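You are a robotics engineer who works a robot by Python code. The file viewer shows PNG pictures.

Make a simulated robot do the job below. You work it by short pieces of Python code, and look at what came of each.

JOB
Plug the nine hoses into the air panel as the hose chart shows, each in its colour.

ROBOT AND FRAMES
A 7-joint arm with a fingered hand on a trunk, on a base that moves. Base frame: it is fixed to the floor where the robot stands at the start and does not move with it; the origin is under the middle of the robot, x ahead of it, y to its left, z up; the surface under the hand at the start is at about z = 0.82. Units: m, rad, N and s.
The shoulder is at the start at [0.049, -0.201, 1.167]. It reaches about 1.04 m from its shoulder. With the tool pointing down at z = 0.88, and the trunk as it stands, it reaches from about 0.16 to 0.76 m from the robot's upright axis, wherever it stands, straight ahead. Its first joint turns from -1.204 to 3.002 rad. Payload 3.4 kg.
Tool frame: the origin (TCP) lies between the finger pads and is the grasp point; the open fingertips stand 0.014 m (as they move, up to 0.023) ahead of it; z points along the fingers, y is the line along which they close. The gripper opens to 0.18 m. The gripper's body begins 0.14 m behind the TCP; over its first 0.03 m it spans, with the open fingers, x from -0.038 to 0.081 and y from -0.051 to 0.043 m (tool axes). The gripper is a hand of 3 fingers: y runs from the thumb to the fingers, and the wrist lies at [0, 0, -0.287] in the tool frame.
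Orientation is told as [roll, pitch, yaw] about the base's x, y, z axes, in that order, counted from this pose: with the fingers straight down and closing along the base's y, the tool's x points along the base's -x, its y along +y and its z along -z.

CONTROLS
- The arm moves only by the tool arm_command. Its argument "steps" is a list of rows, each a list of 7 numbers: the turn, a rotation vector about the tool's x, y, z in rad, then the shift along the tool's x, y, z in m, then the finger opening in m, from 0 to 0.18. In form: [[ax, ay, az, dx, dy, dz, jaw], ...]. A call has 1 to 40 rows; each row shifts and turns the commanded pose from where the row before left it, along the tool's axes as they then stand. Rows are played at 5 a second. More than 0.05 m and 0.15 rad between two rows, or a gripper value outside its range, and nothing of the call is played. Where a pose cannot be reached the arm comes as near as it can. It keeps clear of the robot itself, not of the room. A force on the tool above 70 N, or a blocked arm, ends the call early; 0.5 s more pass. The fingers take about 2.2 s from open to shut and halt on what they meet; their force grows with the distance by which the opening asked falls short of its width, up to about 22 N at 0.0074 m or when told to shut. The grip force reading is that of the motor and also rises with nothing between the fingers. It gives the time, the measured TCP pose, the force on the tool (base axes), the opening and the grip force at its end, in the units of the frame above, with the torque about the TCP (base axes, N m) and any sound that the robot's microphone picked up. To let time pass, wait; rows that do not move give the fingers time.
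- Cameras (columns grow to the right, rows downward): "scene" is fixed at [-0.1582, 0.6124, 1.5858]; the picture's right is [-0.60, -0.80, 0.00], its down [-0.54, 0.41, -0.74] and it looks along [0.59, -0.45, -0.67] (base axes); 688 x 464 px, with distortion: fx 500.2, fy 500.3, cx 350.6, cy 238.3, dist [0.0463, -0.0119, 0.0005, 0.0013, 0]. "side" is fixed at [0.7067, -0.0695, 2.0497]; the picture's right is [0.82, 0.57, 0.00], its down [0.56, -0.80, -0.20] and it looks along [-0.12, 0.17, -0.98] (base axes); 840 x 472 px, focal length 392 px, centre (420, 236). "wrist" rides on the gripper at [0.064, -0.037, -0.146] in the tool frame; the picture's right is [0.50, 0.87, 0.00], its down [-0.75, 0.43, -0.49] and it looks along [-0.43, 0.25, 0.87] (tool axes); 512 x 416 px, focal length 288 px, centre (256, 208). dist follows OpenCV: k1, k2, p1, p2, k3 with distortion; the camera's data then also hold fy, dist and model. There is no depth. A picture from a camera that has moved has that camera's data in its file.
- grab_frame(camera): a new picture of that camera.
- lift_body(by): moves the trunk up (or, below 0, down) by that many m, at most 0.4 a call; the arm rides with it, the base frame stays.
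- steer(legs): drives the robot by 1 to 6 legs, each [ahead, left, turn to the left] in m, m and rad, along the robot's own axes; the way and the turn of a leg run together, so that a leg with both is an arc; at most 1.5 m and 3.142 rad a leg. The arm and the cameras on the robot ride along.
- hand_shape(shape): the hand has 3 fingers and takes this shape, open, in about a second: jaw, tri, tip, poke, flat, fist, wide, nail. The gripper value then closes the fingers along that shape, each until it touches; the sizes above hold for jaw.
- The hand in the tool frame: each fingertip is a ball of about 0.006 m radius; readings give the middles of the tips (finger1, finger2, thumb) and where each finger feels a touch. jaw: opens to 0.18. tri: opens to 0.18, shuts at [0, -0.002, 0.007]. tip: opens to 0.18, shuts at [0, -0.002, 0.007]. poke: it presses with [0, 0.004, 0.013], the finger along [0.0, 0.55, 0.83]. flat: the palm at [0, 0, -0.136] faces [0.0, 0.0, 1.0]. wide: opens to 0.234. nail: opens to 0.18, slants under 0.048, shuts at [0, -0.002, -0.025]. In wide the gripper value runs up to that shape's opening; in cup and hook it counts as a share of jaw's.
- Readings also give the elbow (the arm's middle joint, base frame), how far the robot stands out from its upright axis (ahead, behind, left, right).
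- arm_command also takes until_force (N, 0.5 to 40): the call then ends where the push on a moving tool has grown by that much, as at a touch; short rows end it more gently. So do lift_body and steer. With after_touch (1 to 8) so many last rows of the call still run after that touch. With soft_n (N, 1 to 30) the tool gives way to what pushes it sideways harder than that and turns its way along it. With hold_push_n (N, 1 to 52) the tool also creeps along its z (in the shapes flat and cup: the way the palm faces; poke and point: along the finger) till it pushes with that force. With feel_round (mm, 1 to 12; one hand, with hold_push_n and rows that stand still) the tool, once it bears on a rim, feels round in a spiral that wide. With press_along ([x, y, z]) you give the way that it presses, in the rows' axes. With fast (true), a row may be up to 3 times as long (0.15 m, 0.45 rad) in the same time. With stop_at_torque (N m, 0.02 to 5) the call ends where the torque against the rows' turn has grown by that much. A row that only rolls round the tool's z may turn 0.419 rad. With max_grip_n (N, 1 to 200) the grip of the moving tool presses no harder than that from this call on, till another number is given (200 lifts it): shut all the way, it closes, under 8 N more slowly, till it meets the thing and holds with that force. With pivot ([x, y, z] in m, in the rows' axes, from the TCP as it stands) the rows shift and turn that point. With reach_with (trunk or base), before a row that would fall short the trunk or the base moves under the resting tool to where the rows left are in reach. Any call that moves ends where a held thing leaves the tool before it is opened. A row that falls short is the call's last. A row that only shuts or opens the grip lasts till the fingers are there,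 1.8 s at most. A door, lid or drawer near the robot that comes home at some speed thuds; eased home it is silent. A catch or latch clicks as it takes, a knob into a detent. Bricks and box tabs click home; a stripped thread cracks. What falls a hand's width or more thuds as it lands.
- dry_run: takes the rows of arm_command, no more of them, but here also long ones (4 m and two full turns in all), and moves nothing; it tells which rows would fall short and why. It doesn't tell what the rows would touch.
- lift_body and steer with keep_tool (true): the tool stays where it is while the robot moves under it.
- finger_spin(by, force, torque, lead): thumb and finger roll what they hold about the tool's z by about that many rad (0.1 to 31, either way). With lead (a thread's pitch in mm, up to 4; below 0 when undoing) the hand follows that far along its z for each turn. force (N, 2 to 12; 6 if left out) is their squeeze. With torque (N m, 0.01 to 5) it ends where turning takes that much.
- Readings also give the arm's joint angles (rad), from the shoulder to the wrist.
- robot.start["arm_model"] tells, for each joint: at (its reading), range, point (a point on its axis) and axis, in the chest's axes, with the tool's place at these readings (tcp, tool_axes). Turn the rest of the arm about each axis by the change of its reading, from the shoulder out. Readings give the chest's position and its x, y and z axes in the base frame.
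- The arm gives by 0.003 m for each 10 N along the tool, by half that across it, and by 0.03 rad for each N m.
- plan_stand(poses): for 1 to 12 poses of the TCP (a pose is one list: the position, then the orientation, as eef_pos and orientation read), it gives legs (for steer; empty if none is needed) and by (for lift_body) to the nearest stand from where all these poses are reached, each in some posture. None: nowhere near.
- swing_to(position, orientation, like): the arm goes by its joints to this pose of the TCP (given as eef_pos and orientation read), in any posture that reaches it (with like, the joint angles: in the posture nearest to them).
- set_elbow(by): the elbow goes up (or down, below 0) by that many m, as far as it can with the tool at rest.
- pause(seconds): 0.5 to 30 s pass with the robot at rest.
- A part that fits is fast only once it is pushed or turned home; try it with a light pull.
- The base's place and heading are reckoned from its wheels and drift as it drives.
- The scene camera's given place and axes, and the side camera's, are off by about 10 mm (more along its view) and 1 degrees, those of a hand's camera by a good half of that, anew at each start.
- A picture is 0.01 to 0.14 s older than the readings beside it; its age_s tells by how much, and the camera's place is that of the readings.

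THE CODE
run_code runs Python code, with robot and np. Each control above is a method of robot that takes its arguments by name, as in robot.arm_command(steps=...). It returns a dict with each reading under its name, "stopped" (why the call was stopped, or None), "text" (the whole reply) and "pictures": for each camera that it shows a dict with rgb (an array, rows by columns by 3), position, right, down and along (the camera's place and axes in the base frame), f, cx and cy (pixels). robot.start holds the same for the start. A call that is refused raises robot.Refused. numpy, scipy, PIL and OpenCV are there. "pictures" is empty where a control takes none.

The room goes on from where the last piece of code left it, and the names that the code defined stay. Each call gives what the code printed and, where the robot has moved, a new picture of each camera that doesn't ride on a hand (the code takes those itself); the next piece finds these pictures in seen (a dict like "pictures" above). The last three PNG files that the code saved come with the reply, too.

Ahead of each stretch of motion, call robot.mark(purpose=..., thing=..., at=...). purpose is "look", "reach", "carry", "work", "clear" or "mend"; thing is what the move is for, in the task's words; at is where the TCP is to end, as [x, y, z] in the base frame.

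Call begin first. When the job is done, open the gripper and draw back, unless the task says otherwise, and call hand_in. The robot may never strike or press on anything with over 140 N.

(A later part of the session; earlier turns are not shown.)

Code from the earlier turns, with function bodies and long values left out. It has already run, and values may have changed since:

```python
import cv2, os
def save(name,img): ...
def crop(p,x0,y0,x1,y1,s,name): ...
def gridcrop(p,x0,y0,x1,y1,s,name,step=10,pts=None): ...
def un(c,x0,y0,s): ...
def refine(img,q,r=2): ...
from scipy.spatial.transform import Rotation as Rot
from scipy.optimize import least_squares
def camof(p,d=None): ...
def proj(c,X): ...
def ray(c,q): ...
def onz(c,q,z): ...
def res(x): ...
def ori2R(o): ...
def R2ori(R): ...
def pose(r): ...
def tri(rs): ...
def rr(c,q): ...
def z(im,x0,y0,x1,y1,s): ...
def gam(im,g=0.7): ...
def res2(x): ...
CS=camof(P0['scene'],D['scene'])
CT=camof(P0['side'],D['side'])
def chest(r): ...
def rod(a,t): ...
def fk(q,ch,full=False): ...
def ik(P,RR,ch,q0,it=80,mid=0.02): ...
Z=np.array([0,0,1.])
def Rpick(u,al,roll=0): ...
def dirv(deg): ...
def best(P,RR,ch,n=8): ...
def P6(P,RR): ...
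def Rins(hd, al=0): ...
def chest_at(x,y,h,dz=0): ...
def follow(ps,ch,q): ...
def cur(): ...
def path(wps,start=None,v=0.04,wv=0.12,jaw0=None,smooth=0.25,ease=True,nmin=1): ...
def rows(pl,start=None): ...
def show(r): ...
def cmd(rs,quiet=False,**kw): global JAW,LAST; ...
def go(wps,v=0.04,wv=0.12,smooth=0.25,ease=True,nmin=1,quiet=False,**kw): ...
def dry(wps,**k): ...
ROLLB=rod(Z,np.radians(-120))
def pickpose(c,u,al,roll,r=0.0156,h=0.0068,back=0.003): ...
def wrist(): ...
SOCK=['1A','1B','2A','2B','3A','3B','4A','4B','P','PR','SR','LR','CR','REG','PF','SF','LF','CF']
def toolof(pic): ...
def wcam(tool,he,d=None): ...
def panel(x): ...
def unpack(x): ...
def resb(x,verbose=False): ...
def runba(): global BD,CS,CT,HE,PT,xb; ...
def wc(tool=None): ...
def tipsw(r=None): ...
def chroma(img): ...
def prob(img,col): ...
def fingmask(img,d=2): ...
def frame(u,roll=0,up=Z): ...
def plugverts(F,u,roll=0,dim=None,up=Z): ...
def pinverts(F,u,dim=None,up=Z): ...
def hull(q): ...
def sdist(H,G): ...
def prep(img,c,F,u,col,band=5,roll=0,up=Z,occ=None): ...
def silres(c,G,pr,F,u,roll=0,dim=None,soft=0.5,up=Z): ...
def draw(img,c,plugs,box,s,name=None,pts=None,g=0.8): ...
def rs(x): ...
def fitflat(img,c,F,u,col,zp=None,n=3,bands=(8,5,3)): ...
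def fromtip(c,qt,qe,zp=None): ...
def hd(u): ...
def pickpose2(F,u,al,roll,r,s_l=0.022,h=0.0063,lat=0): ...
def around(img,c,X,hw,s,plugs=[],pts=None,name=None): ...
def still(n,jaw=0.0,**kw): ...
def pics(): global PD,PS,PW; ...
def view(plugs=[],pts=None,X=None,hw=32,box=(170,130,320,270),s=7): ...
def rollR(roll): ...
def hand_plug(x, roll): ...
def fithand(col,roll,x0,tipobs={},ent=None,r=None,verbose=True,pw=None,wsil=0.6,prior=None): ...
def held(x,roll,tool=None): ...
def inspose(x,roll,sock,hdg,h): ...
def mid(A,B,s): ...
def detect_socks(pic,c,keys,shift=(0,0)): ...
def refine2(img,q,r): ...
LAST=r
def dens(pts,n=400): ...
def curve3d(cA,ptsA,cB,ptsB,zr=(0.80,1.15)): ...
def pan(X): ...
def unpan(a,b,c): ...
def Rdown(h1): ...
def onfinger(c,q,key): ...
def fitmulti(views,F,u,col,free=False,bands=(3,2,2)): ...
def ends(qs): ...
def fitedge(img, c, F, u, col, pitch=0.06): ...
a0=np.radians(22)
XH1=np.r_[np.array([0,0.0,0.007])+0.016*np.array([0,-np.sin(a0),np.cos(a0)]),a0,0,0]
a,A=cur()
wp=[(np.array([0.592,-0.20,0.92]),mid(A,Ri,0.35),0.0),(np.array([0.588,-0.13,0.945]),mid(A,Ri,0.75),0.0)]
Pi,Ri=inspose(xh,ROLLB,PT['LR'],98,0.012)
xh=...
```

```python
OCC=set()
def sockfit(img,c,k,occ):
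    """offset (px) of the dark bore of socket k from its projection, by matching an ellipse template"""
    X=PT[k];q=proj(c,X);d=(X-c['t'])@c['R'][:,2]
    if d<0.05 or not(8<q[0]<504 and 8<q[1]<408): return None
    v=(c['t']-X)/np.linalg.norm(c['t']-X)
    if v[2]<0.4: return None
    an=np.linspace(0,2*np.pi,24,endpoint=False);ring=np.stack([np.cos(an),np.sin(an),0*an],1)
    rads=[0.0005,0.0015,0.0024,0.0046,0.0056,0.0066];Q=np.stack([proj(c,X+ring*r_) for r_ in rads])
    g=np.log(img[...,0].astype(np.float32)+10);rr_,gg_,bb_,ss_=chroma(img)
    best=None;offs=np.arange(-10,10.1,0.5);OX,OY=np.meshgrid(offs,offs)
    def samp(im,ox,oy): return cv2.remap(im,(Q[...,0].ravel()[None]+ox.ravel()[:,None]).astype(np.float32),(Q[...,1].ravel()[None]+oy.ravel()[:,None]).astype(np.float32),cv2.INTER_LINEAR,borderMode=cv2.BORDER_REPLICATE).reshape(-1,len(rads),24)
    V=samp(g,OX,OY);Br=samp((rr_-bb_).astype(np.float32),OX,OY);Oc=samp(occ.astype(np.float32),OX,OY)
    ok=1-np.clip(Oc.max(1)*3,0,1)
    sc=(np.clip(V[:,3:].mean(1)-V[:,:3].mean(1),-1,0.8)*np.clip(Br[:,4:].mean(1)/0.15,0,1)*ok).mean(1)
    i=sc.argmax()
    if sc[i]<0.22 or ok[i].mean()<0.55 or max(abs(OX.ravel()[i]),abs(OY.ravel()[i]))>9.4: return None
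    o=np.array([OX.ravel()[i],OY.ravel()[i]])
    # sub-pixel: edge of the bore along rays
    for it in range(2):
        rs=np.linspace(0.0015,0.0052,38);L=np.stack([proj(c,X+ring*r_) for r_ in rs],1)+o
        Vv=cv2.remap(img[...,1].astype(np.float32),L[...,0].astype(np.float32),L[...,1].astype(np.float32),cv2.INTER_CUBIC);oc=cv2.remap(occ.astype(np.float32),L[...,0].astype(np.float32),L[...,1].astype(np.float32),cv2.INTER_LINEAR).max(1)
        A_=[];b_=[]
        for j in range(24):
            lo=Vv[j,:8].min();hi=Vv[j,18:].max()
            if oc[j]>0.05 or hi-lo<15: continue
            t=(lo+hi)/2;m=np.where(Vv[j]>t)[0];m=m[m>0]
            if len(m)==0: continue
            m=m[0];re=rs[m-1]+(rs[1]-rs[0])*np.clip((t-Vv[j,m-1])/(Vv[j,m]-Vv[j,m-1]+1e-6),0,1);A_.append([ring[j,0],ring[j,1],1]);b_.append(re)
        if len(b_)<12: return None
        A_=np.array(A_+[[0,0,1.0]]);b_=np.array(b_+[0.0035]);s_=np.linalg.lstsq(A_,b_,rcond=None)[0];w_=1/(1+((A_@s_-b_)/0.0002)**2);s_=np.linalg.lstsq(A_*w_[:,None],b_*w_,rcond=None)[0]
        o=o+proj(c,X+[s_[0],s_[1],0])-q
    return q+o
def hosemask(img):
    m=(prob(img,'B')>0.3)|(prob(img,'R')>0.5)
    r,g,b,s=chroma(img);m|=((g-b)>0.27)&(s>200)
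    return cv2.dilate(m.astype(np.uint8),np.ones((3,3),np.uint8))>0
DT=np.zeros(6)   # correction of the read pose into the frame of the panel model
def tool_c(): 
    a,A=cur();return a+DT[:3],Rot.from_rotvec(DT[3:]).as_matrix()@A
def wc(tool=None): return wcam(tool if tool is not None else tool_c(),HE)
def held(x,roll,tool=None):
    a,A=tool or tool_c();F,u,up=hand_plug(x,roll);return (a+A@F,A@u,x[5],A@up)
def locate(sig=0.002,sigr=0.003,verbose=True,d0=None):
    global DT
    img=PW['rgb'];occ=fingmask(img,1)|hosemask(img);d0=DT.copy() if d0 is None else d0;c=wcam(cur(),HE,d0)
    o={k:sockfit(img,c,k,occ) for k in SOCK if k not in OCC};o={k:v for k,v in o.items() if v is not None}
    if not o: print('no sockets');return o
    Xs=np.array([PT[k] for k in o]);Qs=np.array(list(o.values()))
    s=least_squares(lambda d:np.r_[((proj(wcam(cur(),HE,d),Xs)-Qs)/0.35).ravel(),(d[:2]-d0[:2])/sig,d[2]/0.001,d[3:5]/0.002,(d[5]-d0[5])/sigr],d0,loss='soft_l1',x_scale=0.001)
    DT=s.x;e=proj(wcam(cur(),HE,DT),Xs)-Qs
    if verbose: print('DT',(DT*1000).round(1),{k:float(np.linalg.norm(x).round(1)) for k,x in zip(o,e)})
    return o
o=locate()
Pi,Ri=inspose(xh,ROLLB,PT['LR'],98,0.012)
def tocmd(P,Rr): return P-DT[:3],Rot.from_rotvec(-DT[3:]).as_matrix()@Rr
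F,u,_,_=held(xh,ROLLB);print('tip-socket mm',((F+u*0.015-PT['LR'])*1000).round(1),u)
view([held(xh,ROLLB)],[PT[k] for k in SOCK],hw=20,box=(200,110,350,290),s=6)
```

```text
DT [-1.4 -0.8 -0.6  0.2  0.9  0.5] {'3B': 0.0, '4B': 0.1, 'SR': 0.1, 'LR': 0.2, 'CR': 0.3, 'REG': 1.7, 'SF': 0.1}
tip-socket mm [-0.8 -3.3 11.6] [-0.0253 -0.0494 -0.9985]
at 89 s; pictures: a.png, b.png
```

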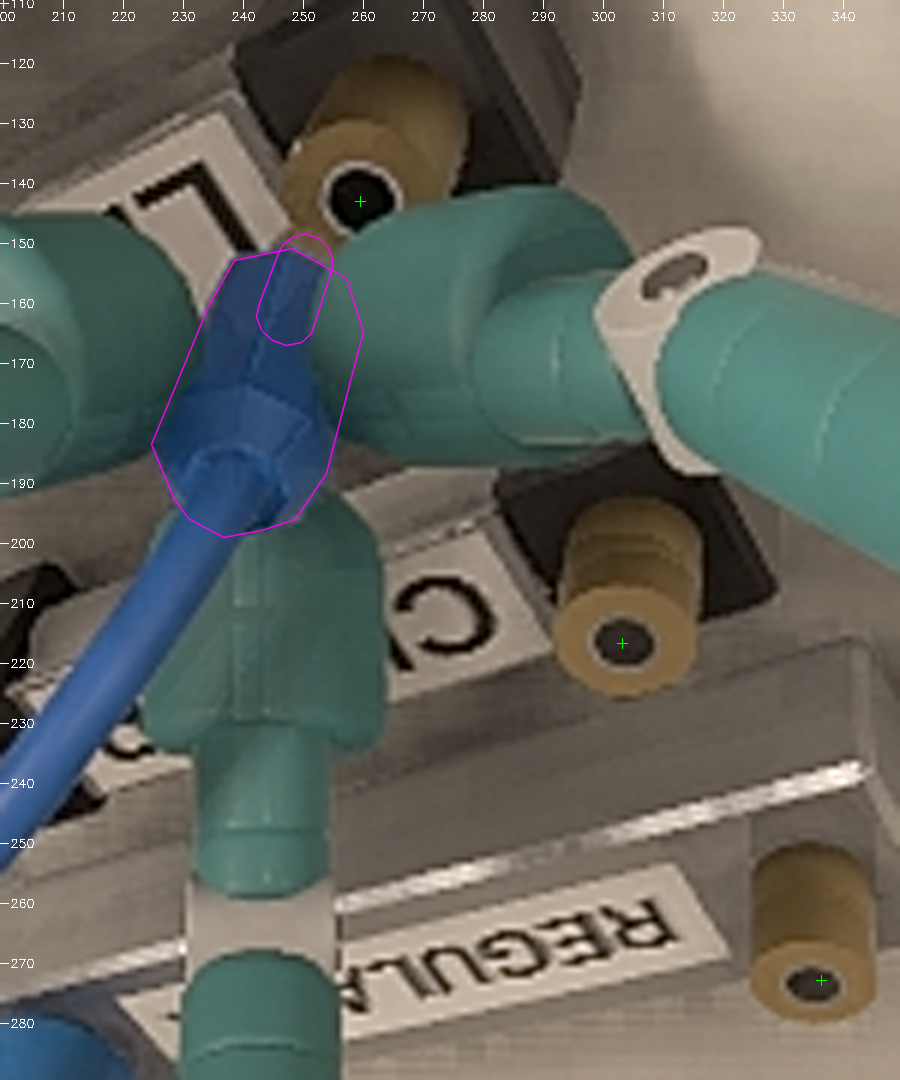

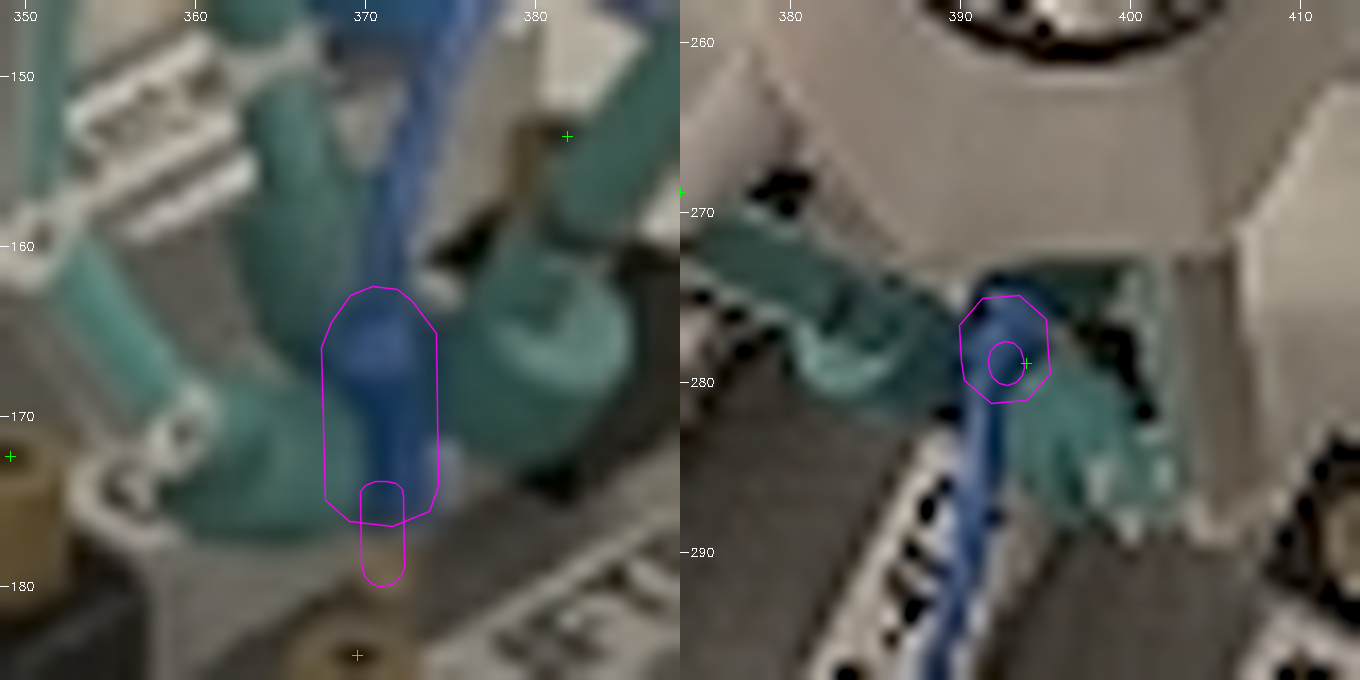

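```python
robot.mark(purpose='work',thing='blue hose 2: push the plug into LIFTER REAR',at=[float(x) for x in Pi-[0,0,0.027]])
P1,R1=tocmd(*inspose(xh,ROLLB,PT['LR'],98,0.005))
go([(P1,R1,0.0)],v=0.004,wv=0.03,ease=False,quiet=True)
go([(P1-[0,0,0.024],R1,0.0)],v=0.002,ease=False,until_force=5)
pics();locate()
xh2=fithand('B',ROLLB,xh);F,u,_,_=held(xh2,ROLLB);print('tip-socket mm',((F+u*0.015-PT['LR'])*1000).round(1),u)
view([held(xh2,ROLLB)],[PT[k] for k in SOCK],hw=20,box=(200,110,350,290),s=6)
```

```text
t 93.0 p [0.5855, -0.0105, 0.9145] o [-0.06, -0.193, -0.908] F [-0.9, 1.4, -3.5] T [0.03, 0.0, 0.02] w 0.0191 g 14.1 stop stopped in row 9: the force on the tool changed by as much as was asked; the commanded pose now lies on the row's line, as far along as the tool got
  q [1.908, 0.318, -1.768, 1.791, 1.665, -1.583, 0.784] tips [[0.0101, 0.0035, 0.0062], [-0.0073, 0.0029, 0.0053], [0.0002, -0.0134, 0.0049]]
  > touch: [[0.0067, 0.0015, 0.0052], [-0.0046, -0.0003, 0.0052], [-0.0002, -0.0116, 0.0056]]
  > joints allow a turn about the tool's z of: [2.269, -3.665]
  > stopped in row 9: the force on the tool changed by as much as was asked; the commanded pose now lies on the row's line, as far along as the tool got
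  rows 12 err mm [-1.   0.7 11.7] rot [ 0.     0.006 -0.001]
DT [ 0.8 -1.4 -1.   0.7  0.8  1.7] {'3B': 0.0, '4B': 0.1, 'SR': 0.2, 'CR': 0.3, 'REG': 1.8, 'SF': 0.1, 'LF': 0.3}
x mm [-4.9 -4.5 19.7] al,yaw,spin [12.3 -4.6 10.4] tip [-6.1 -7.7 34.3] sil 0.13 309 tipres [] [] d [ 9.  11.5 11.1] stations [12.1 16.9 16.2]
tip-socket mm [-0.4  1.6 -6.4] [-0.0376  0.0142 -0.9992]
at 93 s; pictures: scene, side, a.png, b.png
```

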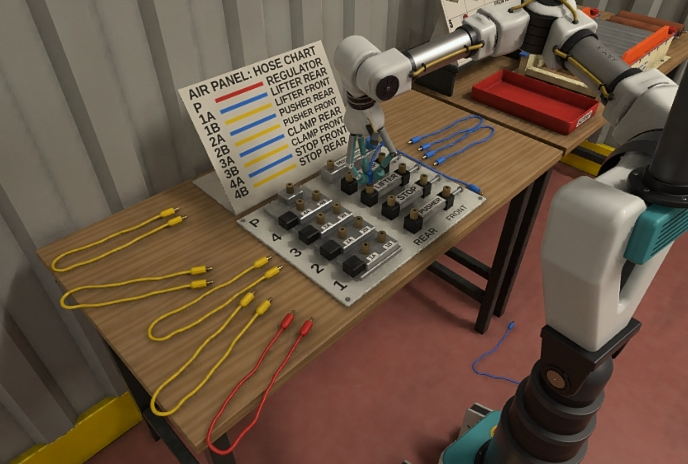

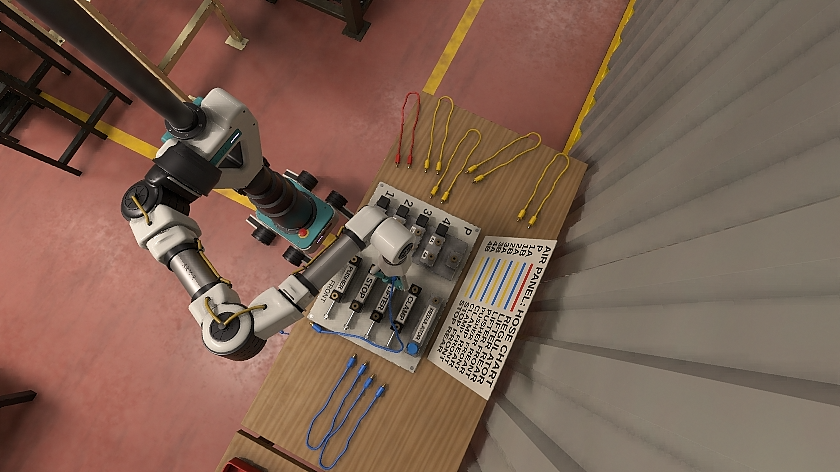

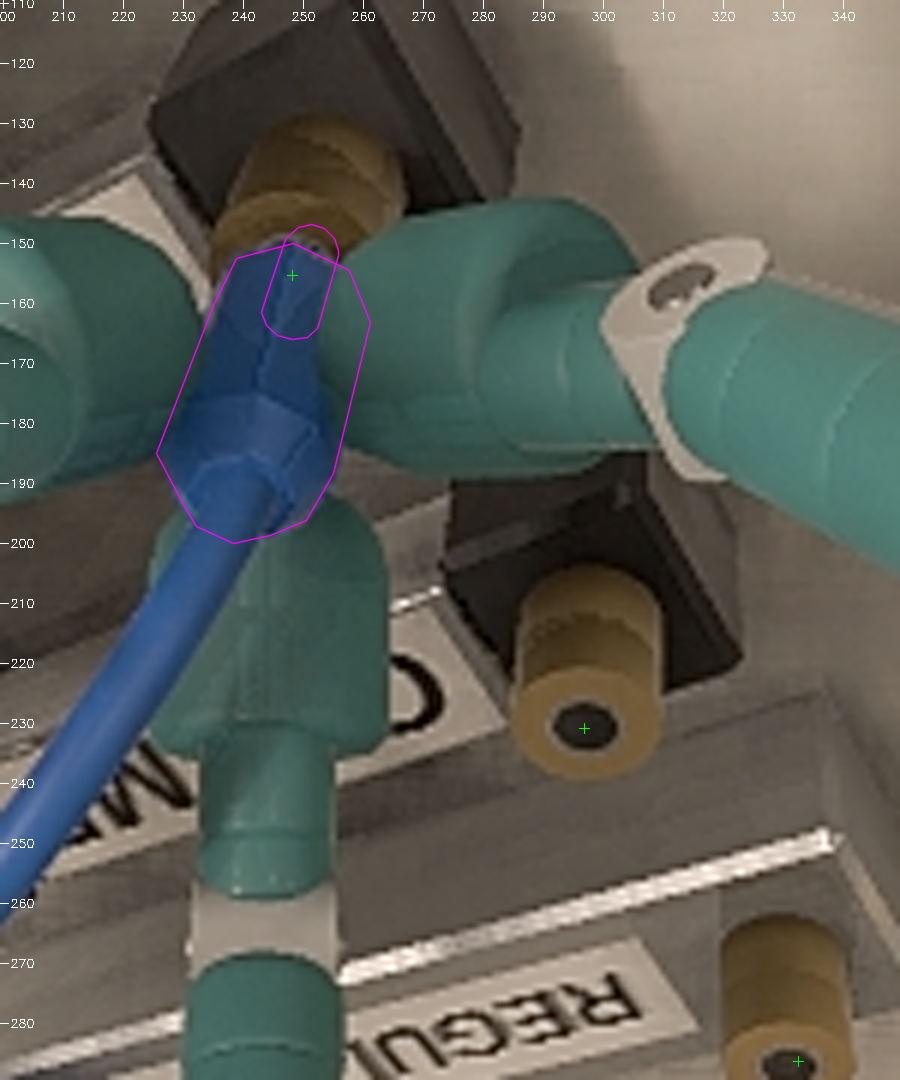

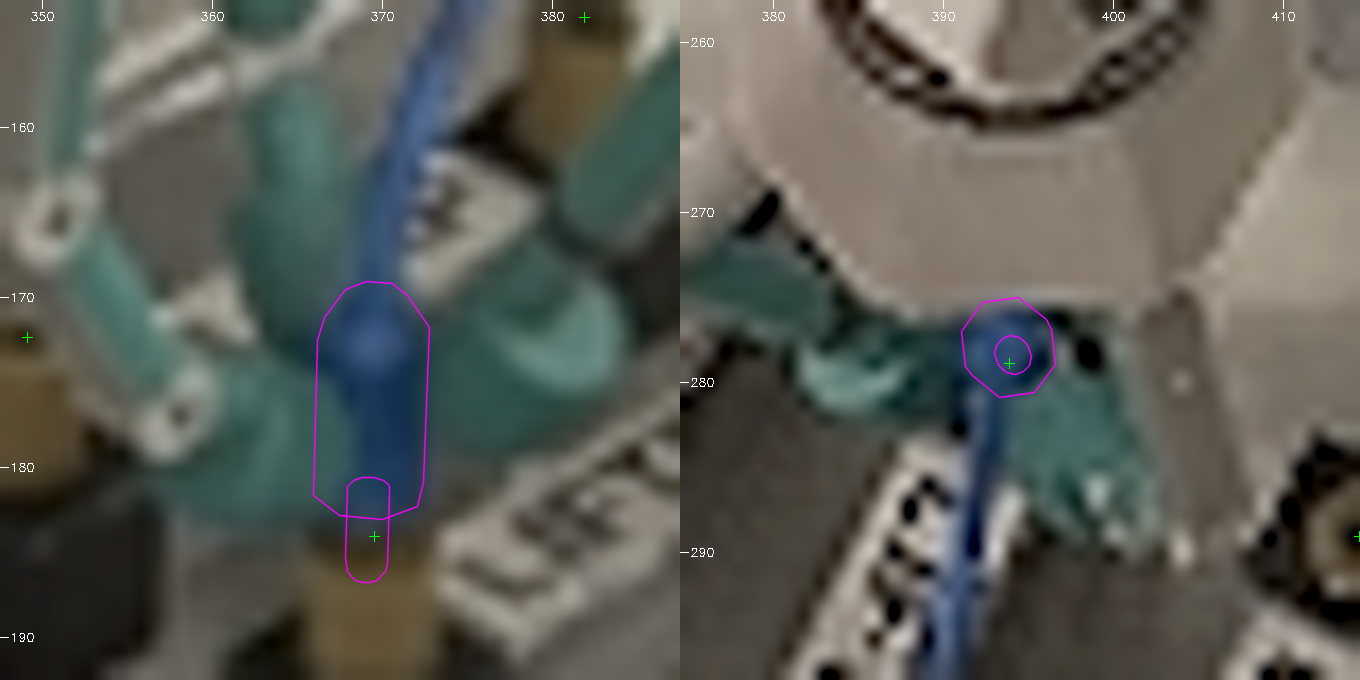

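```python
a,A=cur()
go([(a-[0,0,0.014],A,0.0)],v=0.002,ease=False,until_force=16)
pics();locate()
xh2=fithand('B',ROLLB,xh);F,u,_,_=held(xh2,ROLLB);print('tip-socket mm',((F+u*0.015-PT['LR'])*1000).round(1),u)
view([(PT['LR'],-Z)],[PT[k] for k in SOCK],hw=20,box=(200,110,350,290),s=6)
```

```text
t 94.9 p [0.5853, -0.0127, 0.9099] o [-0.054, -0.195, -0.907] F [-0.3, 0.1, 13.8] T [0.02, 0.1, 0.04] w 0.0192 g 13.9 stop None
  q [1.897, 0.316, -1.773, 1.789, 1.651, -1.578, 0.787] tips [[0.0101, 0.0035, 0.0062], [-0.0082, 0.0034, 0.0048], [0.0002, -0.0134, 0.0049]]
  > touch: [[0.0071, 0.0025, 0.006], [-0.0046, -0.0002, 0.0048], [0.0002, -0.0115, 0.0054]]
  > joints allow a turn about the tool's z of: [2.269, -3.665]
  rows 8 err mm [-0.2 -2.2  9.4] rot [ 0.002 -0.006  0.002]
DT [ 0.8  1.  -0.6 -0.3  0.9 -0.3] {'3B': 0.1, '4B': 0.1, 'SR': 0.2, 'CR': 0.3, 'REG': 1.8, 'SF': 0.1, 'LF': 0.2}
x mm [-4.6 -3.5 19.4] al,yaw,spin [12.5 -5.9 13.9] tip [-6.2 -6.7 34. ] sil 0.11 308 tipres [] [] d [ 9.8 11.4 11. ] stations [11.6 17.3 15.6]
tip-socket mm [ -0.4   0.9 -10.1] [-0.0557  0.0139 -0.9984]
at 95 s; pictures: scene, side, a.png, b.png
```

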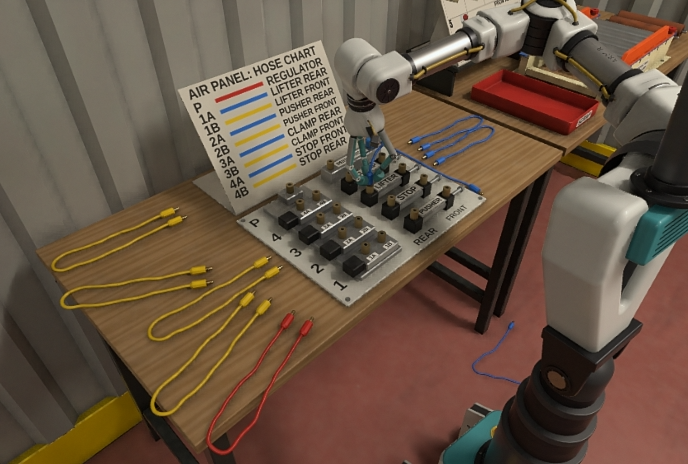

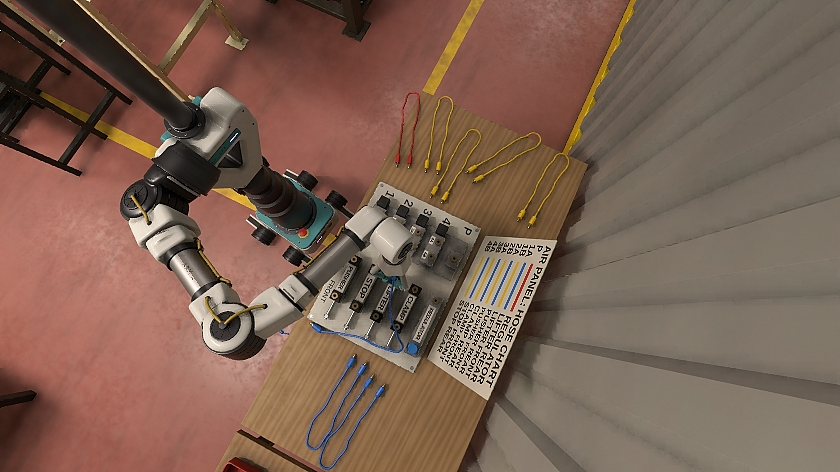

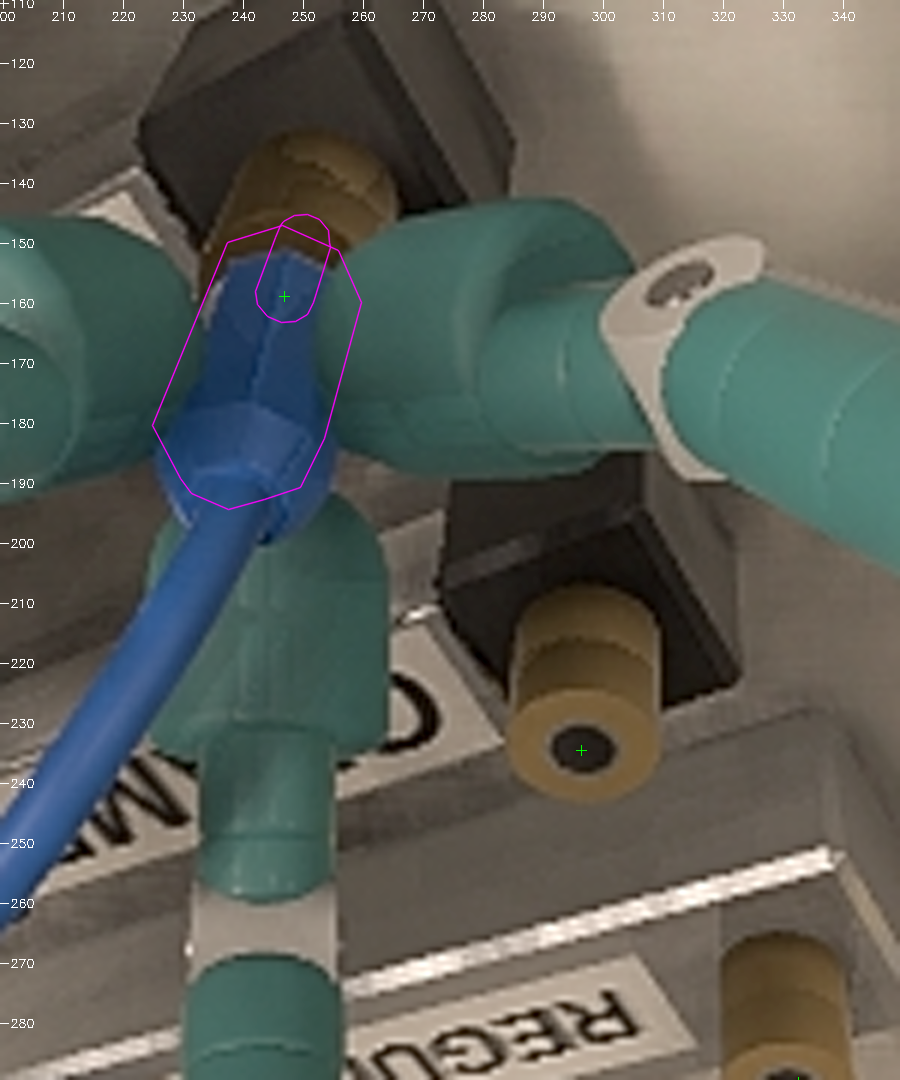

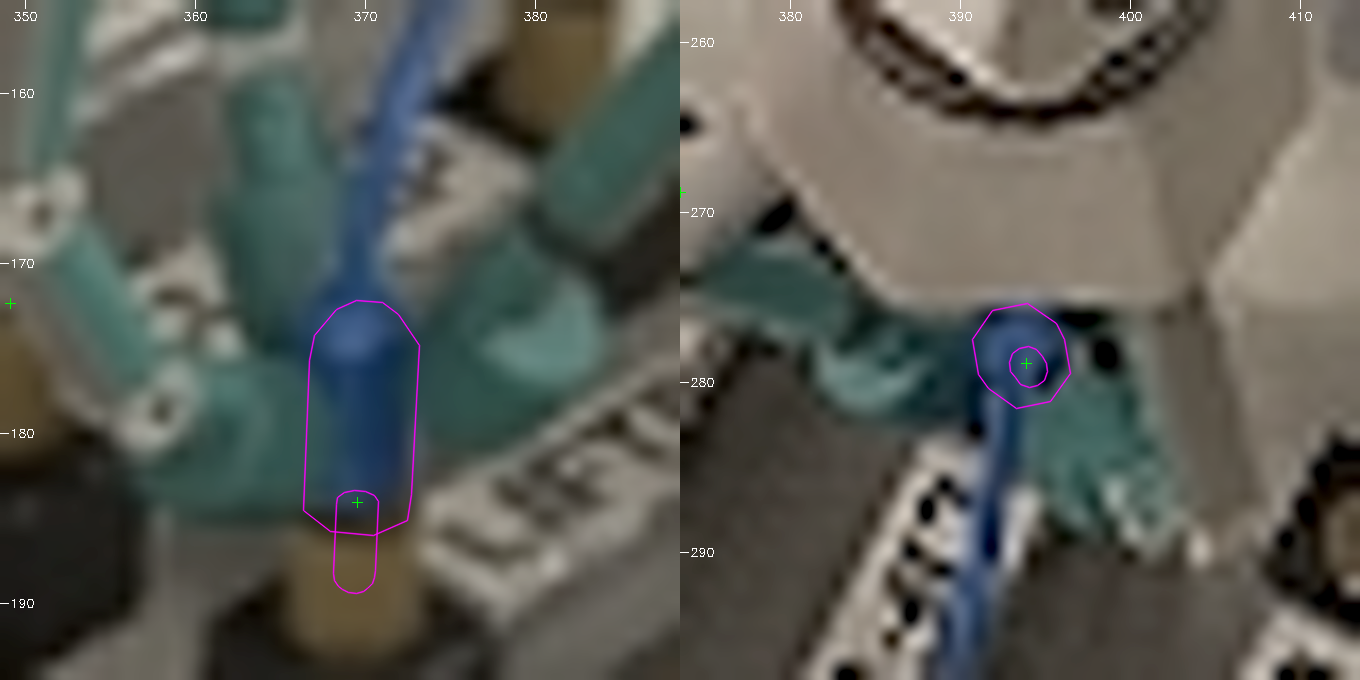

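```python
dn=A.T@(-Z)
r=cmd([[0,0,0,0,0,0,0]]+[[0,0,0,*map(float,dn*0.002),0]]*4,max_grip_n=20,until_force=12)
pics();locate()
xh2=fithand('B',ROLLB,xh);F,u,_,_=held(xh2,ROLLB);print('tip-socket mm',((F+u*0.015-PT['LR'])*1000).round(1),u)
view([(PT['LR'],-Z)],[PT[k] for k in SOCK],hw=20,box=(200,110,350,290),s=6)
```

```text
t 96.3 p [0.5878, -0.0106, 0.9044] o [-0.052, -0.197, -0.907] F [-2.3, -0.6, 21.0] T [-0.06, 0.1, 0.01] w 0.0201 g 19.7 stop None
  q [1.888, 0.314, -1.777, 1.787, 1.641, -1.573, 0.789] tips [[0.0087, 0.0039, 0.0046], [-0.007, 0.0024, 0.0044], [0.0002, -0.0134, 0.0049]]
  > touch: [[0.0074, 0.0024, 0.0047], [-0.0056, 0.0005, 0.0041], [0.0002, -0.0102, 0.0057]]
  > joints allow a turn about the tool's z of: [2.269, -3.665]
  > heard: snap
DT [-1.6 -0.8 -0.1 -0.6  1.  -0.6] {'3B': 0.0, '4B': 0.1, 'SR': 0.1, 'CR': 0.3, 'REG': 1.8, 'SF': 0.1, 'LF': 0.2}
x mm [-5.6 -3.5 16.7] al,yaw,spin [11.7 -5.2 15.3] tip [-7.  -6.6 31.3] sil 0.11 290 tipres [] [] d [ 9.1 11.5 10.4] stations [11.  14.7 13. ]
tip-socket mm [ -1.2   1.4 -12.5] [-0.0382  0.0023 -0.9993]
at 96 s; pictures: scene, side, a.png, b.png
```

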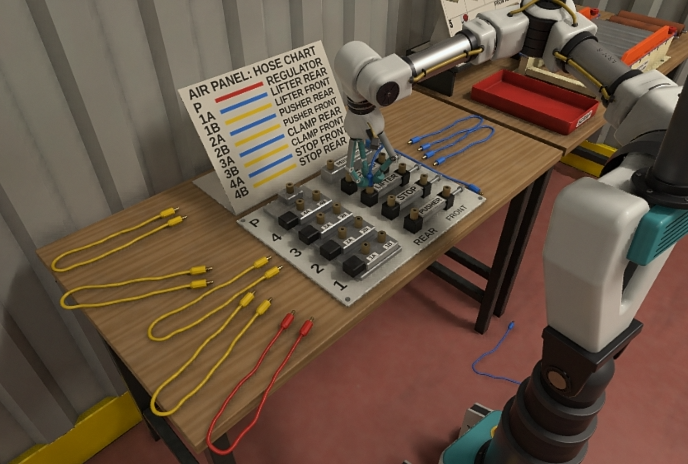

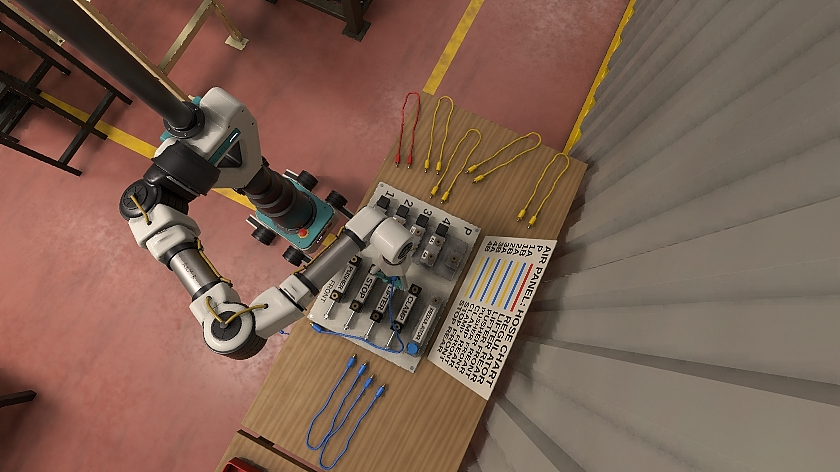

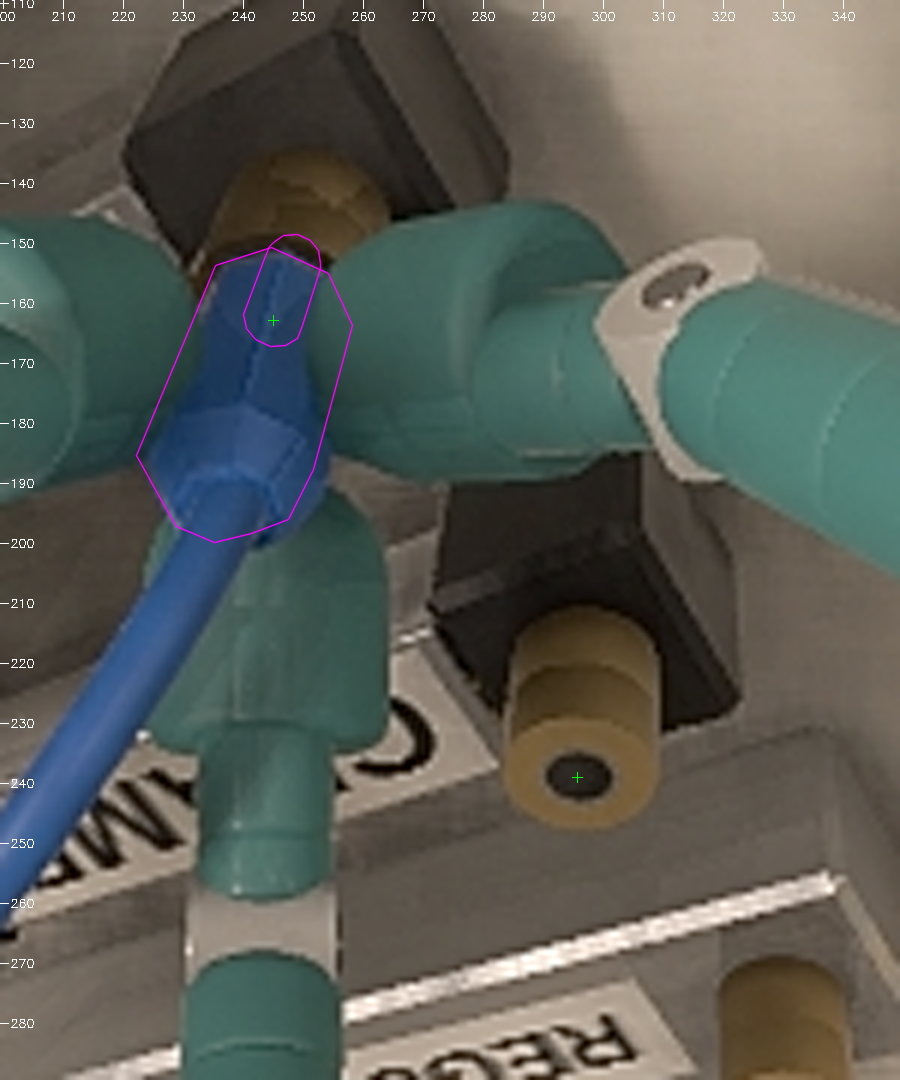

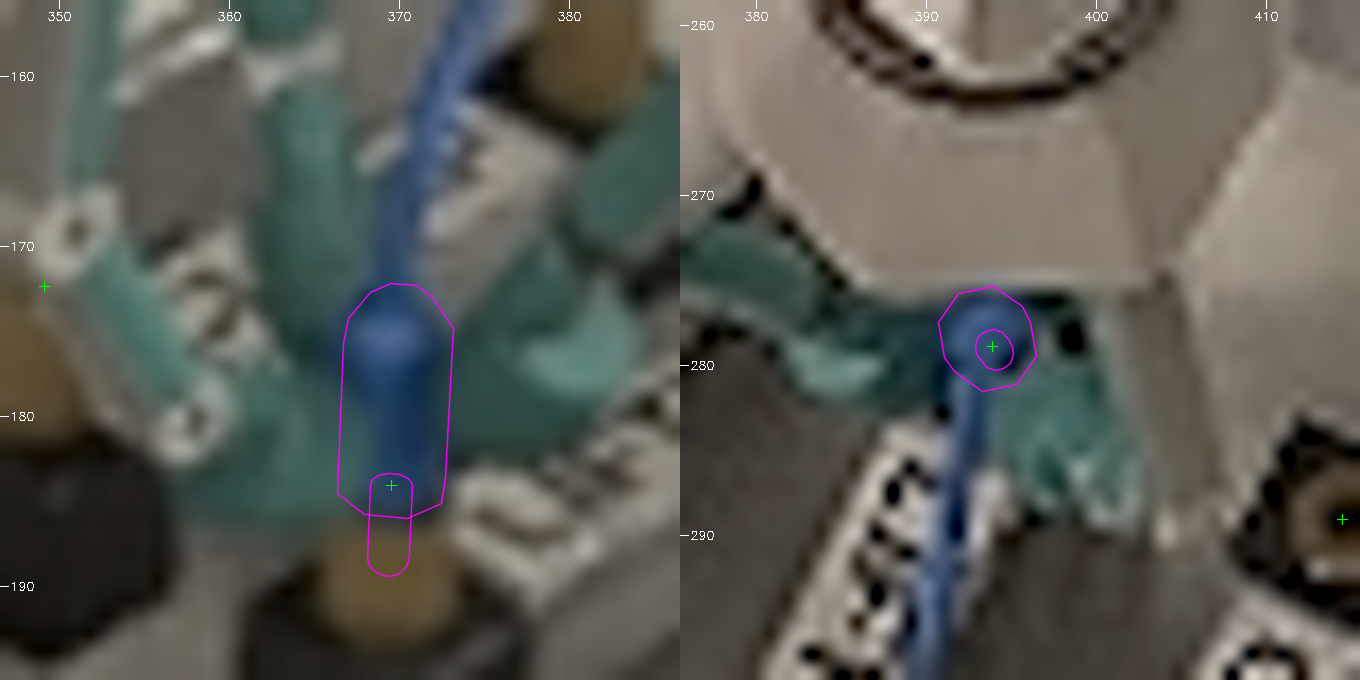

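```python
a,A=cur();dn=A.T@(-Z)
robot.mark(purpose='work',thing='blue hose 2: try the latch with a light pull',at=[float(x) for x in a+[0,0,0.003]])
r=cmd([[0,0,0,*map(float,-dn*0.005),0]]*3+[[0,0,0,*map(float,-dn*0.0035),0]]+[[0,0,0,0,0,0,0]]*2)
pics();locate()
im1=draw(PW['rgb'],wc(),[(PT['LR'],-Z)],(200,110,300,230),6)
robot.mark(purpose='clear',thing='blue hose 2, first plug',at=[float(x) for x in a+[0,0,0.06]])
r=cmd([[0,0,0,*map(float,dn*0.002),0.032]]+[[0,0,0,0,0,0,0.032]])
pics();locate()
view([(PT['LR'],-Z)],hw=30)
save('a.png',np.hstack([im1,draw(PW['rgb'],wc(),[(PT['LR'],-Z)],(200,110,300,230),6)]))
```

```text
t 97.6 p [0.5869, -0.0114, 0.9066] o [-0.061, -0.192, -0.907] F [-3.1, 0.0, -11.2] T [0.08, -0.03, -0.01] w 0.0181 g 20.5 stop None
  q [1.895, 0.321, -1.768, 1.798, 1.653, -1.583, 0.791] tips [[0.0092, 0.0056, 0.0054], [-0.0075, 0.0039, 0.0061], [-0.0004, -0.0135, 0.005]]
  > mean force: [-2.62, 0.62, -9.64]
  > touch: [[0.0068, 0.0031, 0.007], [-0.0034, 0.0024, 0.0047], [-0.0005, -0.0097, 0.005]]
  > joints allow a turn about the tool's z of: [2.269, -3.665]
DT [-1.3 -0.9  0.3  0.5  0.7  0.7] {'3B': 0.1, '4B': 0.2, 'SR': 0.2, 'CR': 0.3, 'REG': 1.9, 'SF': 0.1, 'LF': 0.2}
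t 98.6 p [0.5865, -0.0121, 0.9104] o [-0.059, -0.193, -0.907] F [0.3, 0.4, -0.1] T [0.0, 0.01, -0.02] w 0.0339 g 0.0 stop None
  q [1.897, 0.319, -1.766, 1.796, 1.651, -1.585, 0.791] tips [[0.0154, 0.01, 0.0065], [-0.016, 0.0089, 0.0053], [0.0006, -0.023, 0.0058]]
  > joints allow a turn about the tool's z of: [2.269, -3.665]
DT [-0.2 -0.6 -0.5  0.1 -0.1  0.5] {'3B': 0.1, '4B': 0.1, 'SR': 0.1, 'CR': 0.4, 'REG': 1.7, 'SF': 0.1, 'LF': 0.3}
at 99 s; pictures: scene, side, b.png, a.png
```

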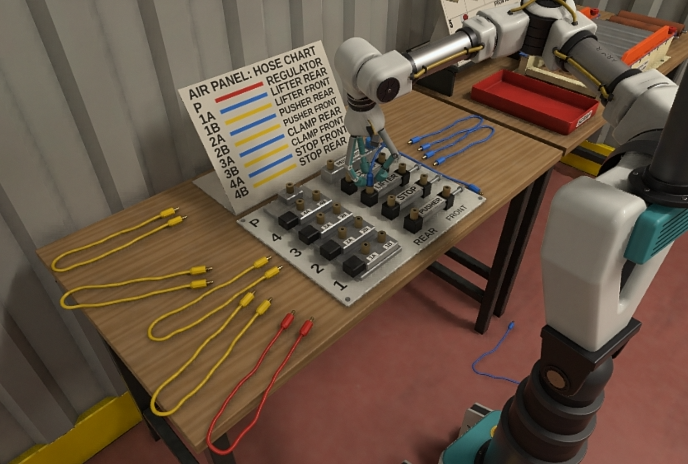

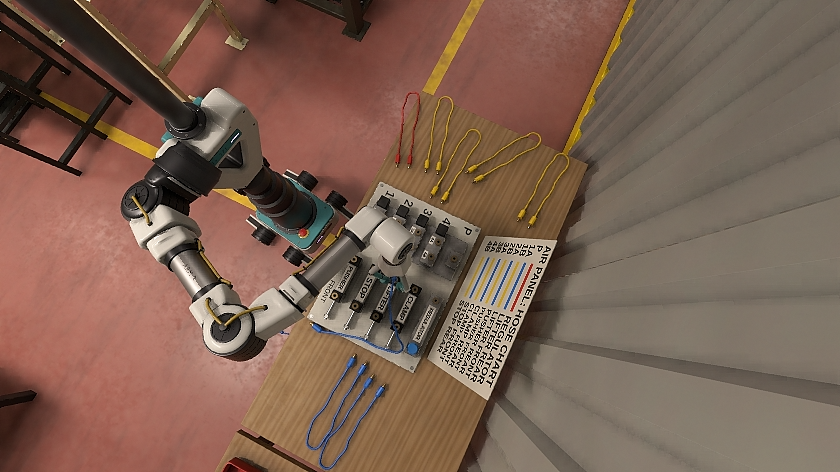

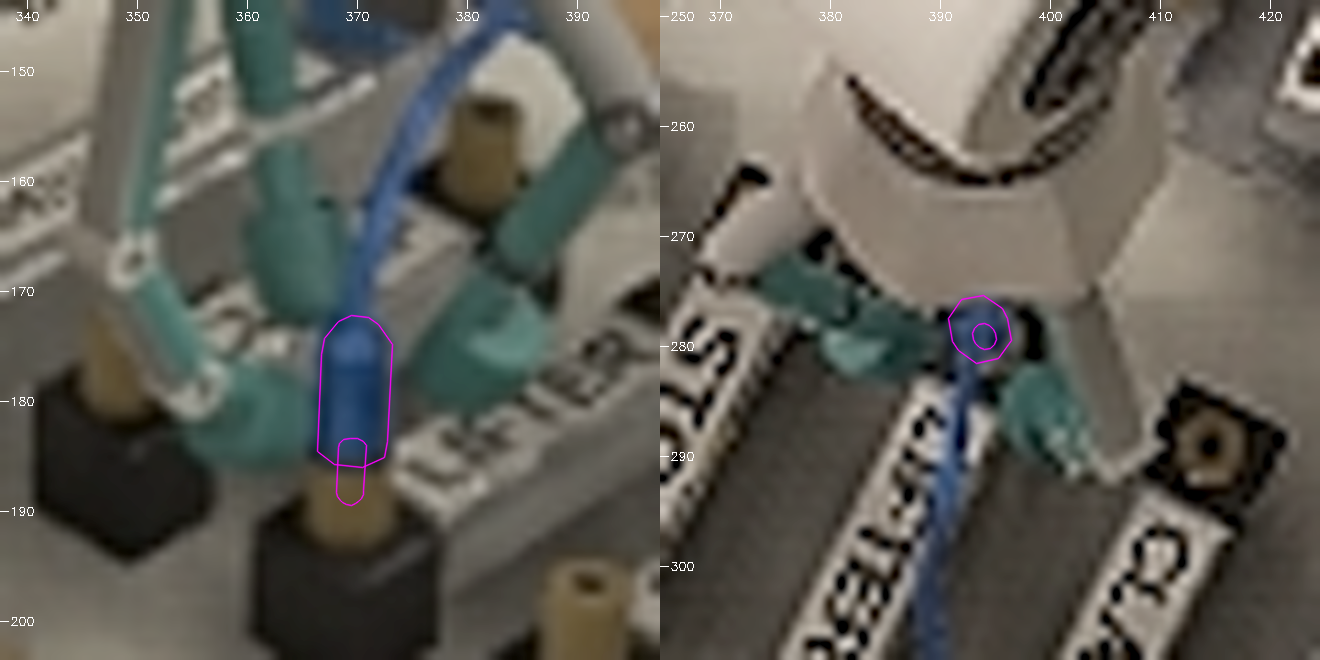

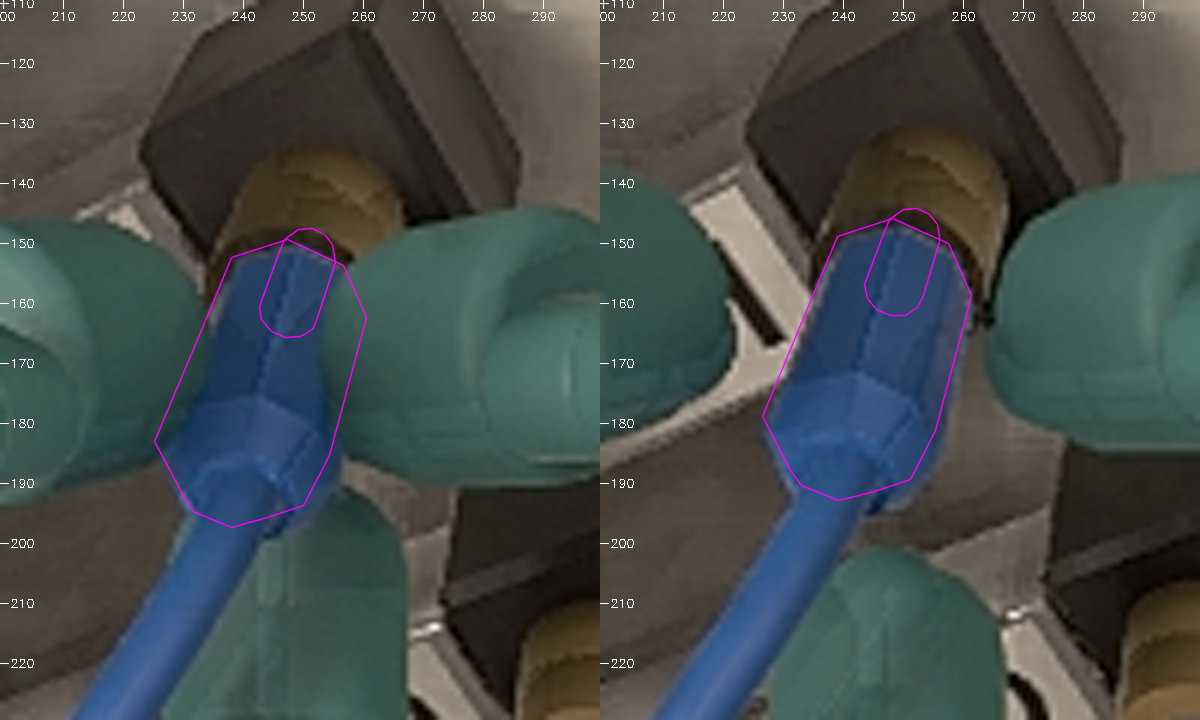

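```python
OCC.add('LR');DONE={'LR':'B'}
a,A=cur()
go([(a+[0,0.003,0.03],A,0.036),(a+[-0.02,0.02,0.09],A,0.036),(a+[-0.07,0.0,0.14],A,0.034)],v=0.025)
pics()
draw(PD['rgb'],CT,[],(290,260,430,380),8,'a.png');draw(PS['rgb'],CS,[],(340,100,500,220),8,'b.png');save('c.png',gam(z(PW['rgb'],0,0,512,416,2),0.8))
```

```text
t 101.0 p [0.5147, -0.0117, 1.0479] o [-0.057, -0.193, -0.907] F [-0.7, 0.5, 0.1] T [0.03, -0.01, 0.04] w 0.0356 g 0.1 stop None
  q [2.117, 0.365, -1.599, 1.92, 1.922, -1.742, 0.883] tips [[0.0197, 0.0126, 0.0069], [-0.0205, 0.0123, 0.0072], [-0.0001, -0.024, 0.007]]
  > joints allow a turn about the tool's z of: [2.793, -3.84]
  rows 9 err mm [-1.8  0.4 -2.5] rot [ 0.001 -0.002  0.   ]
at 101 s; pictures: scene, side, a.png, b.png, c.png
```

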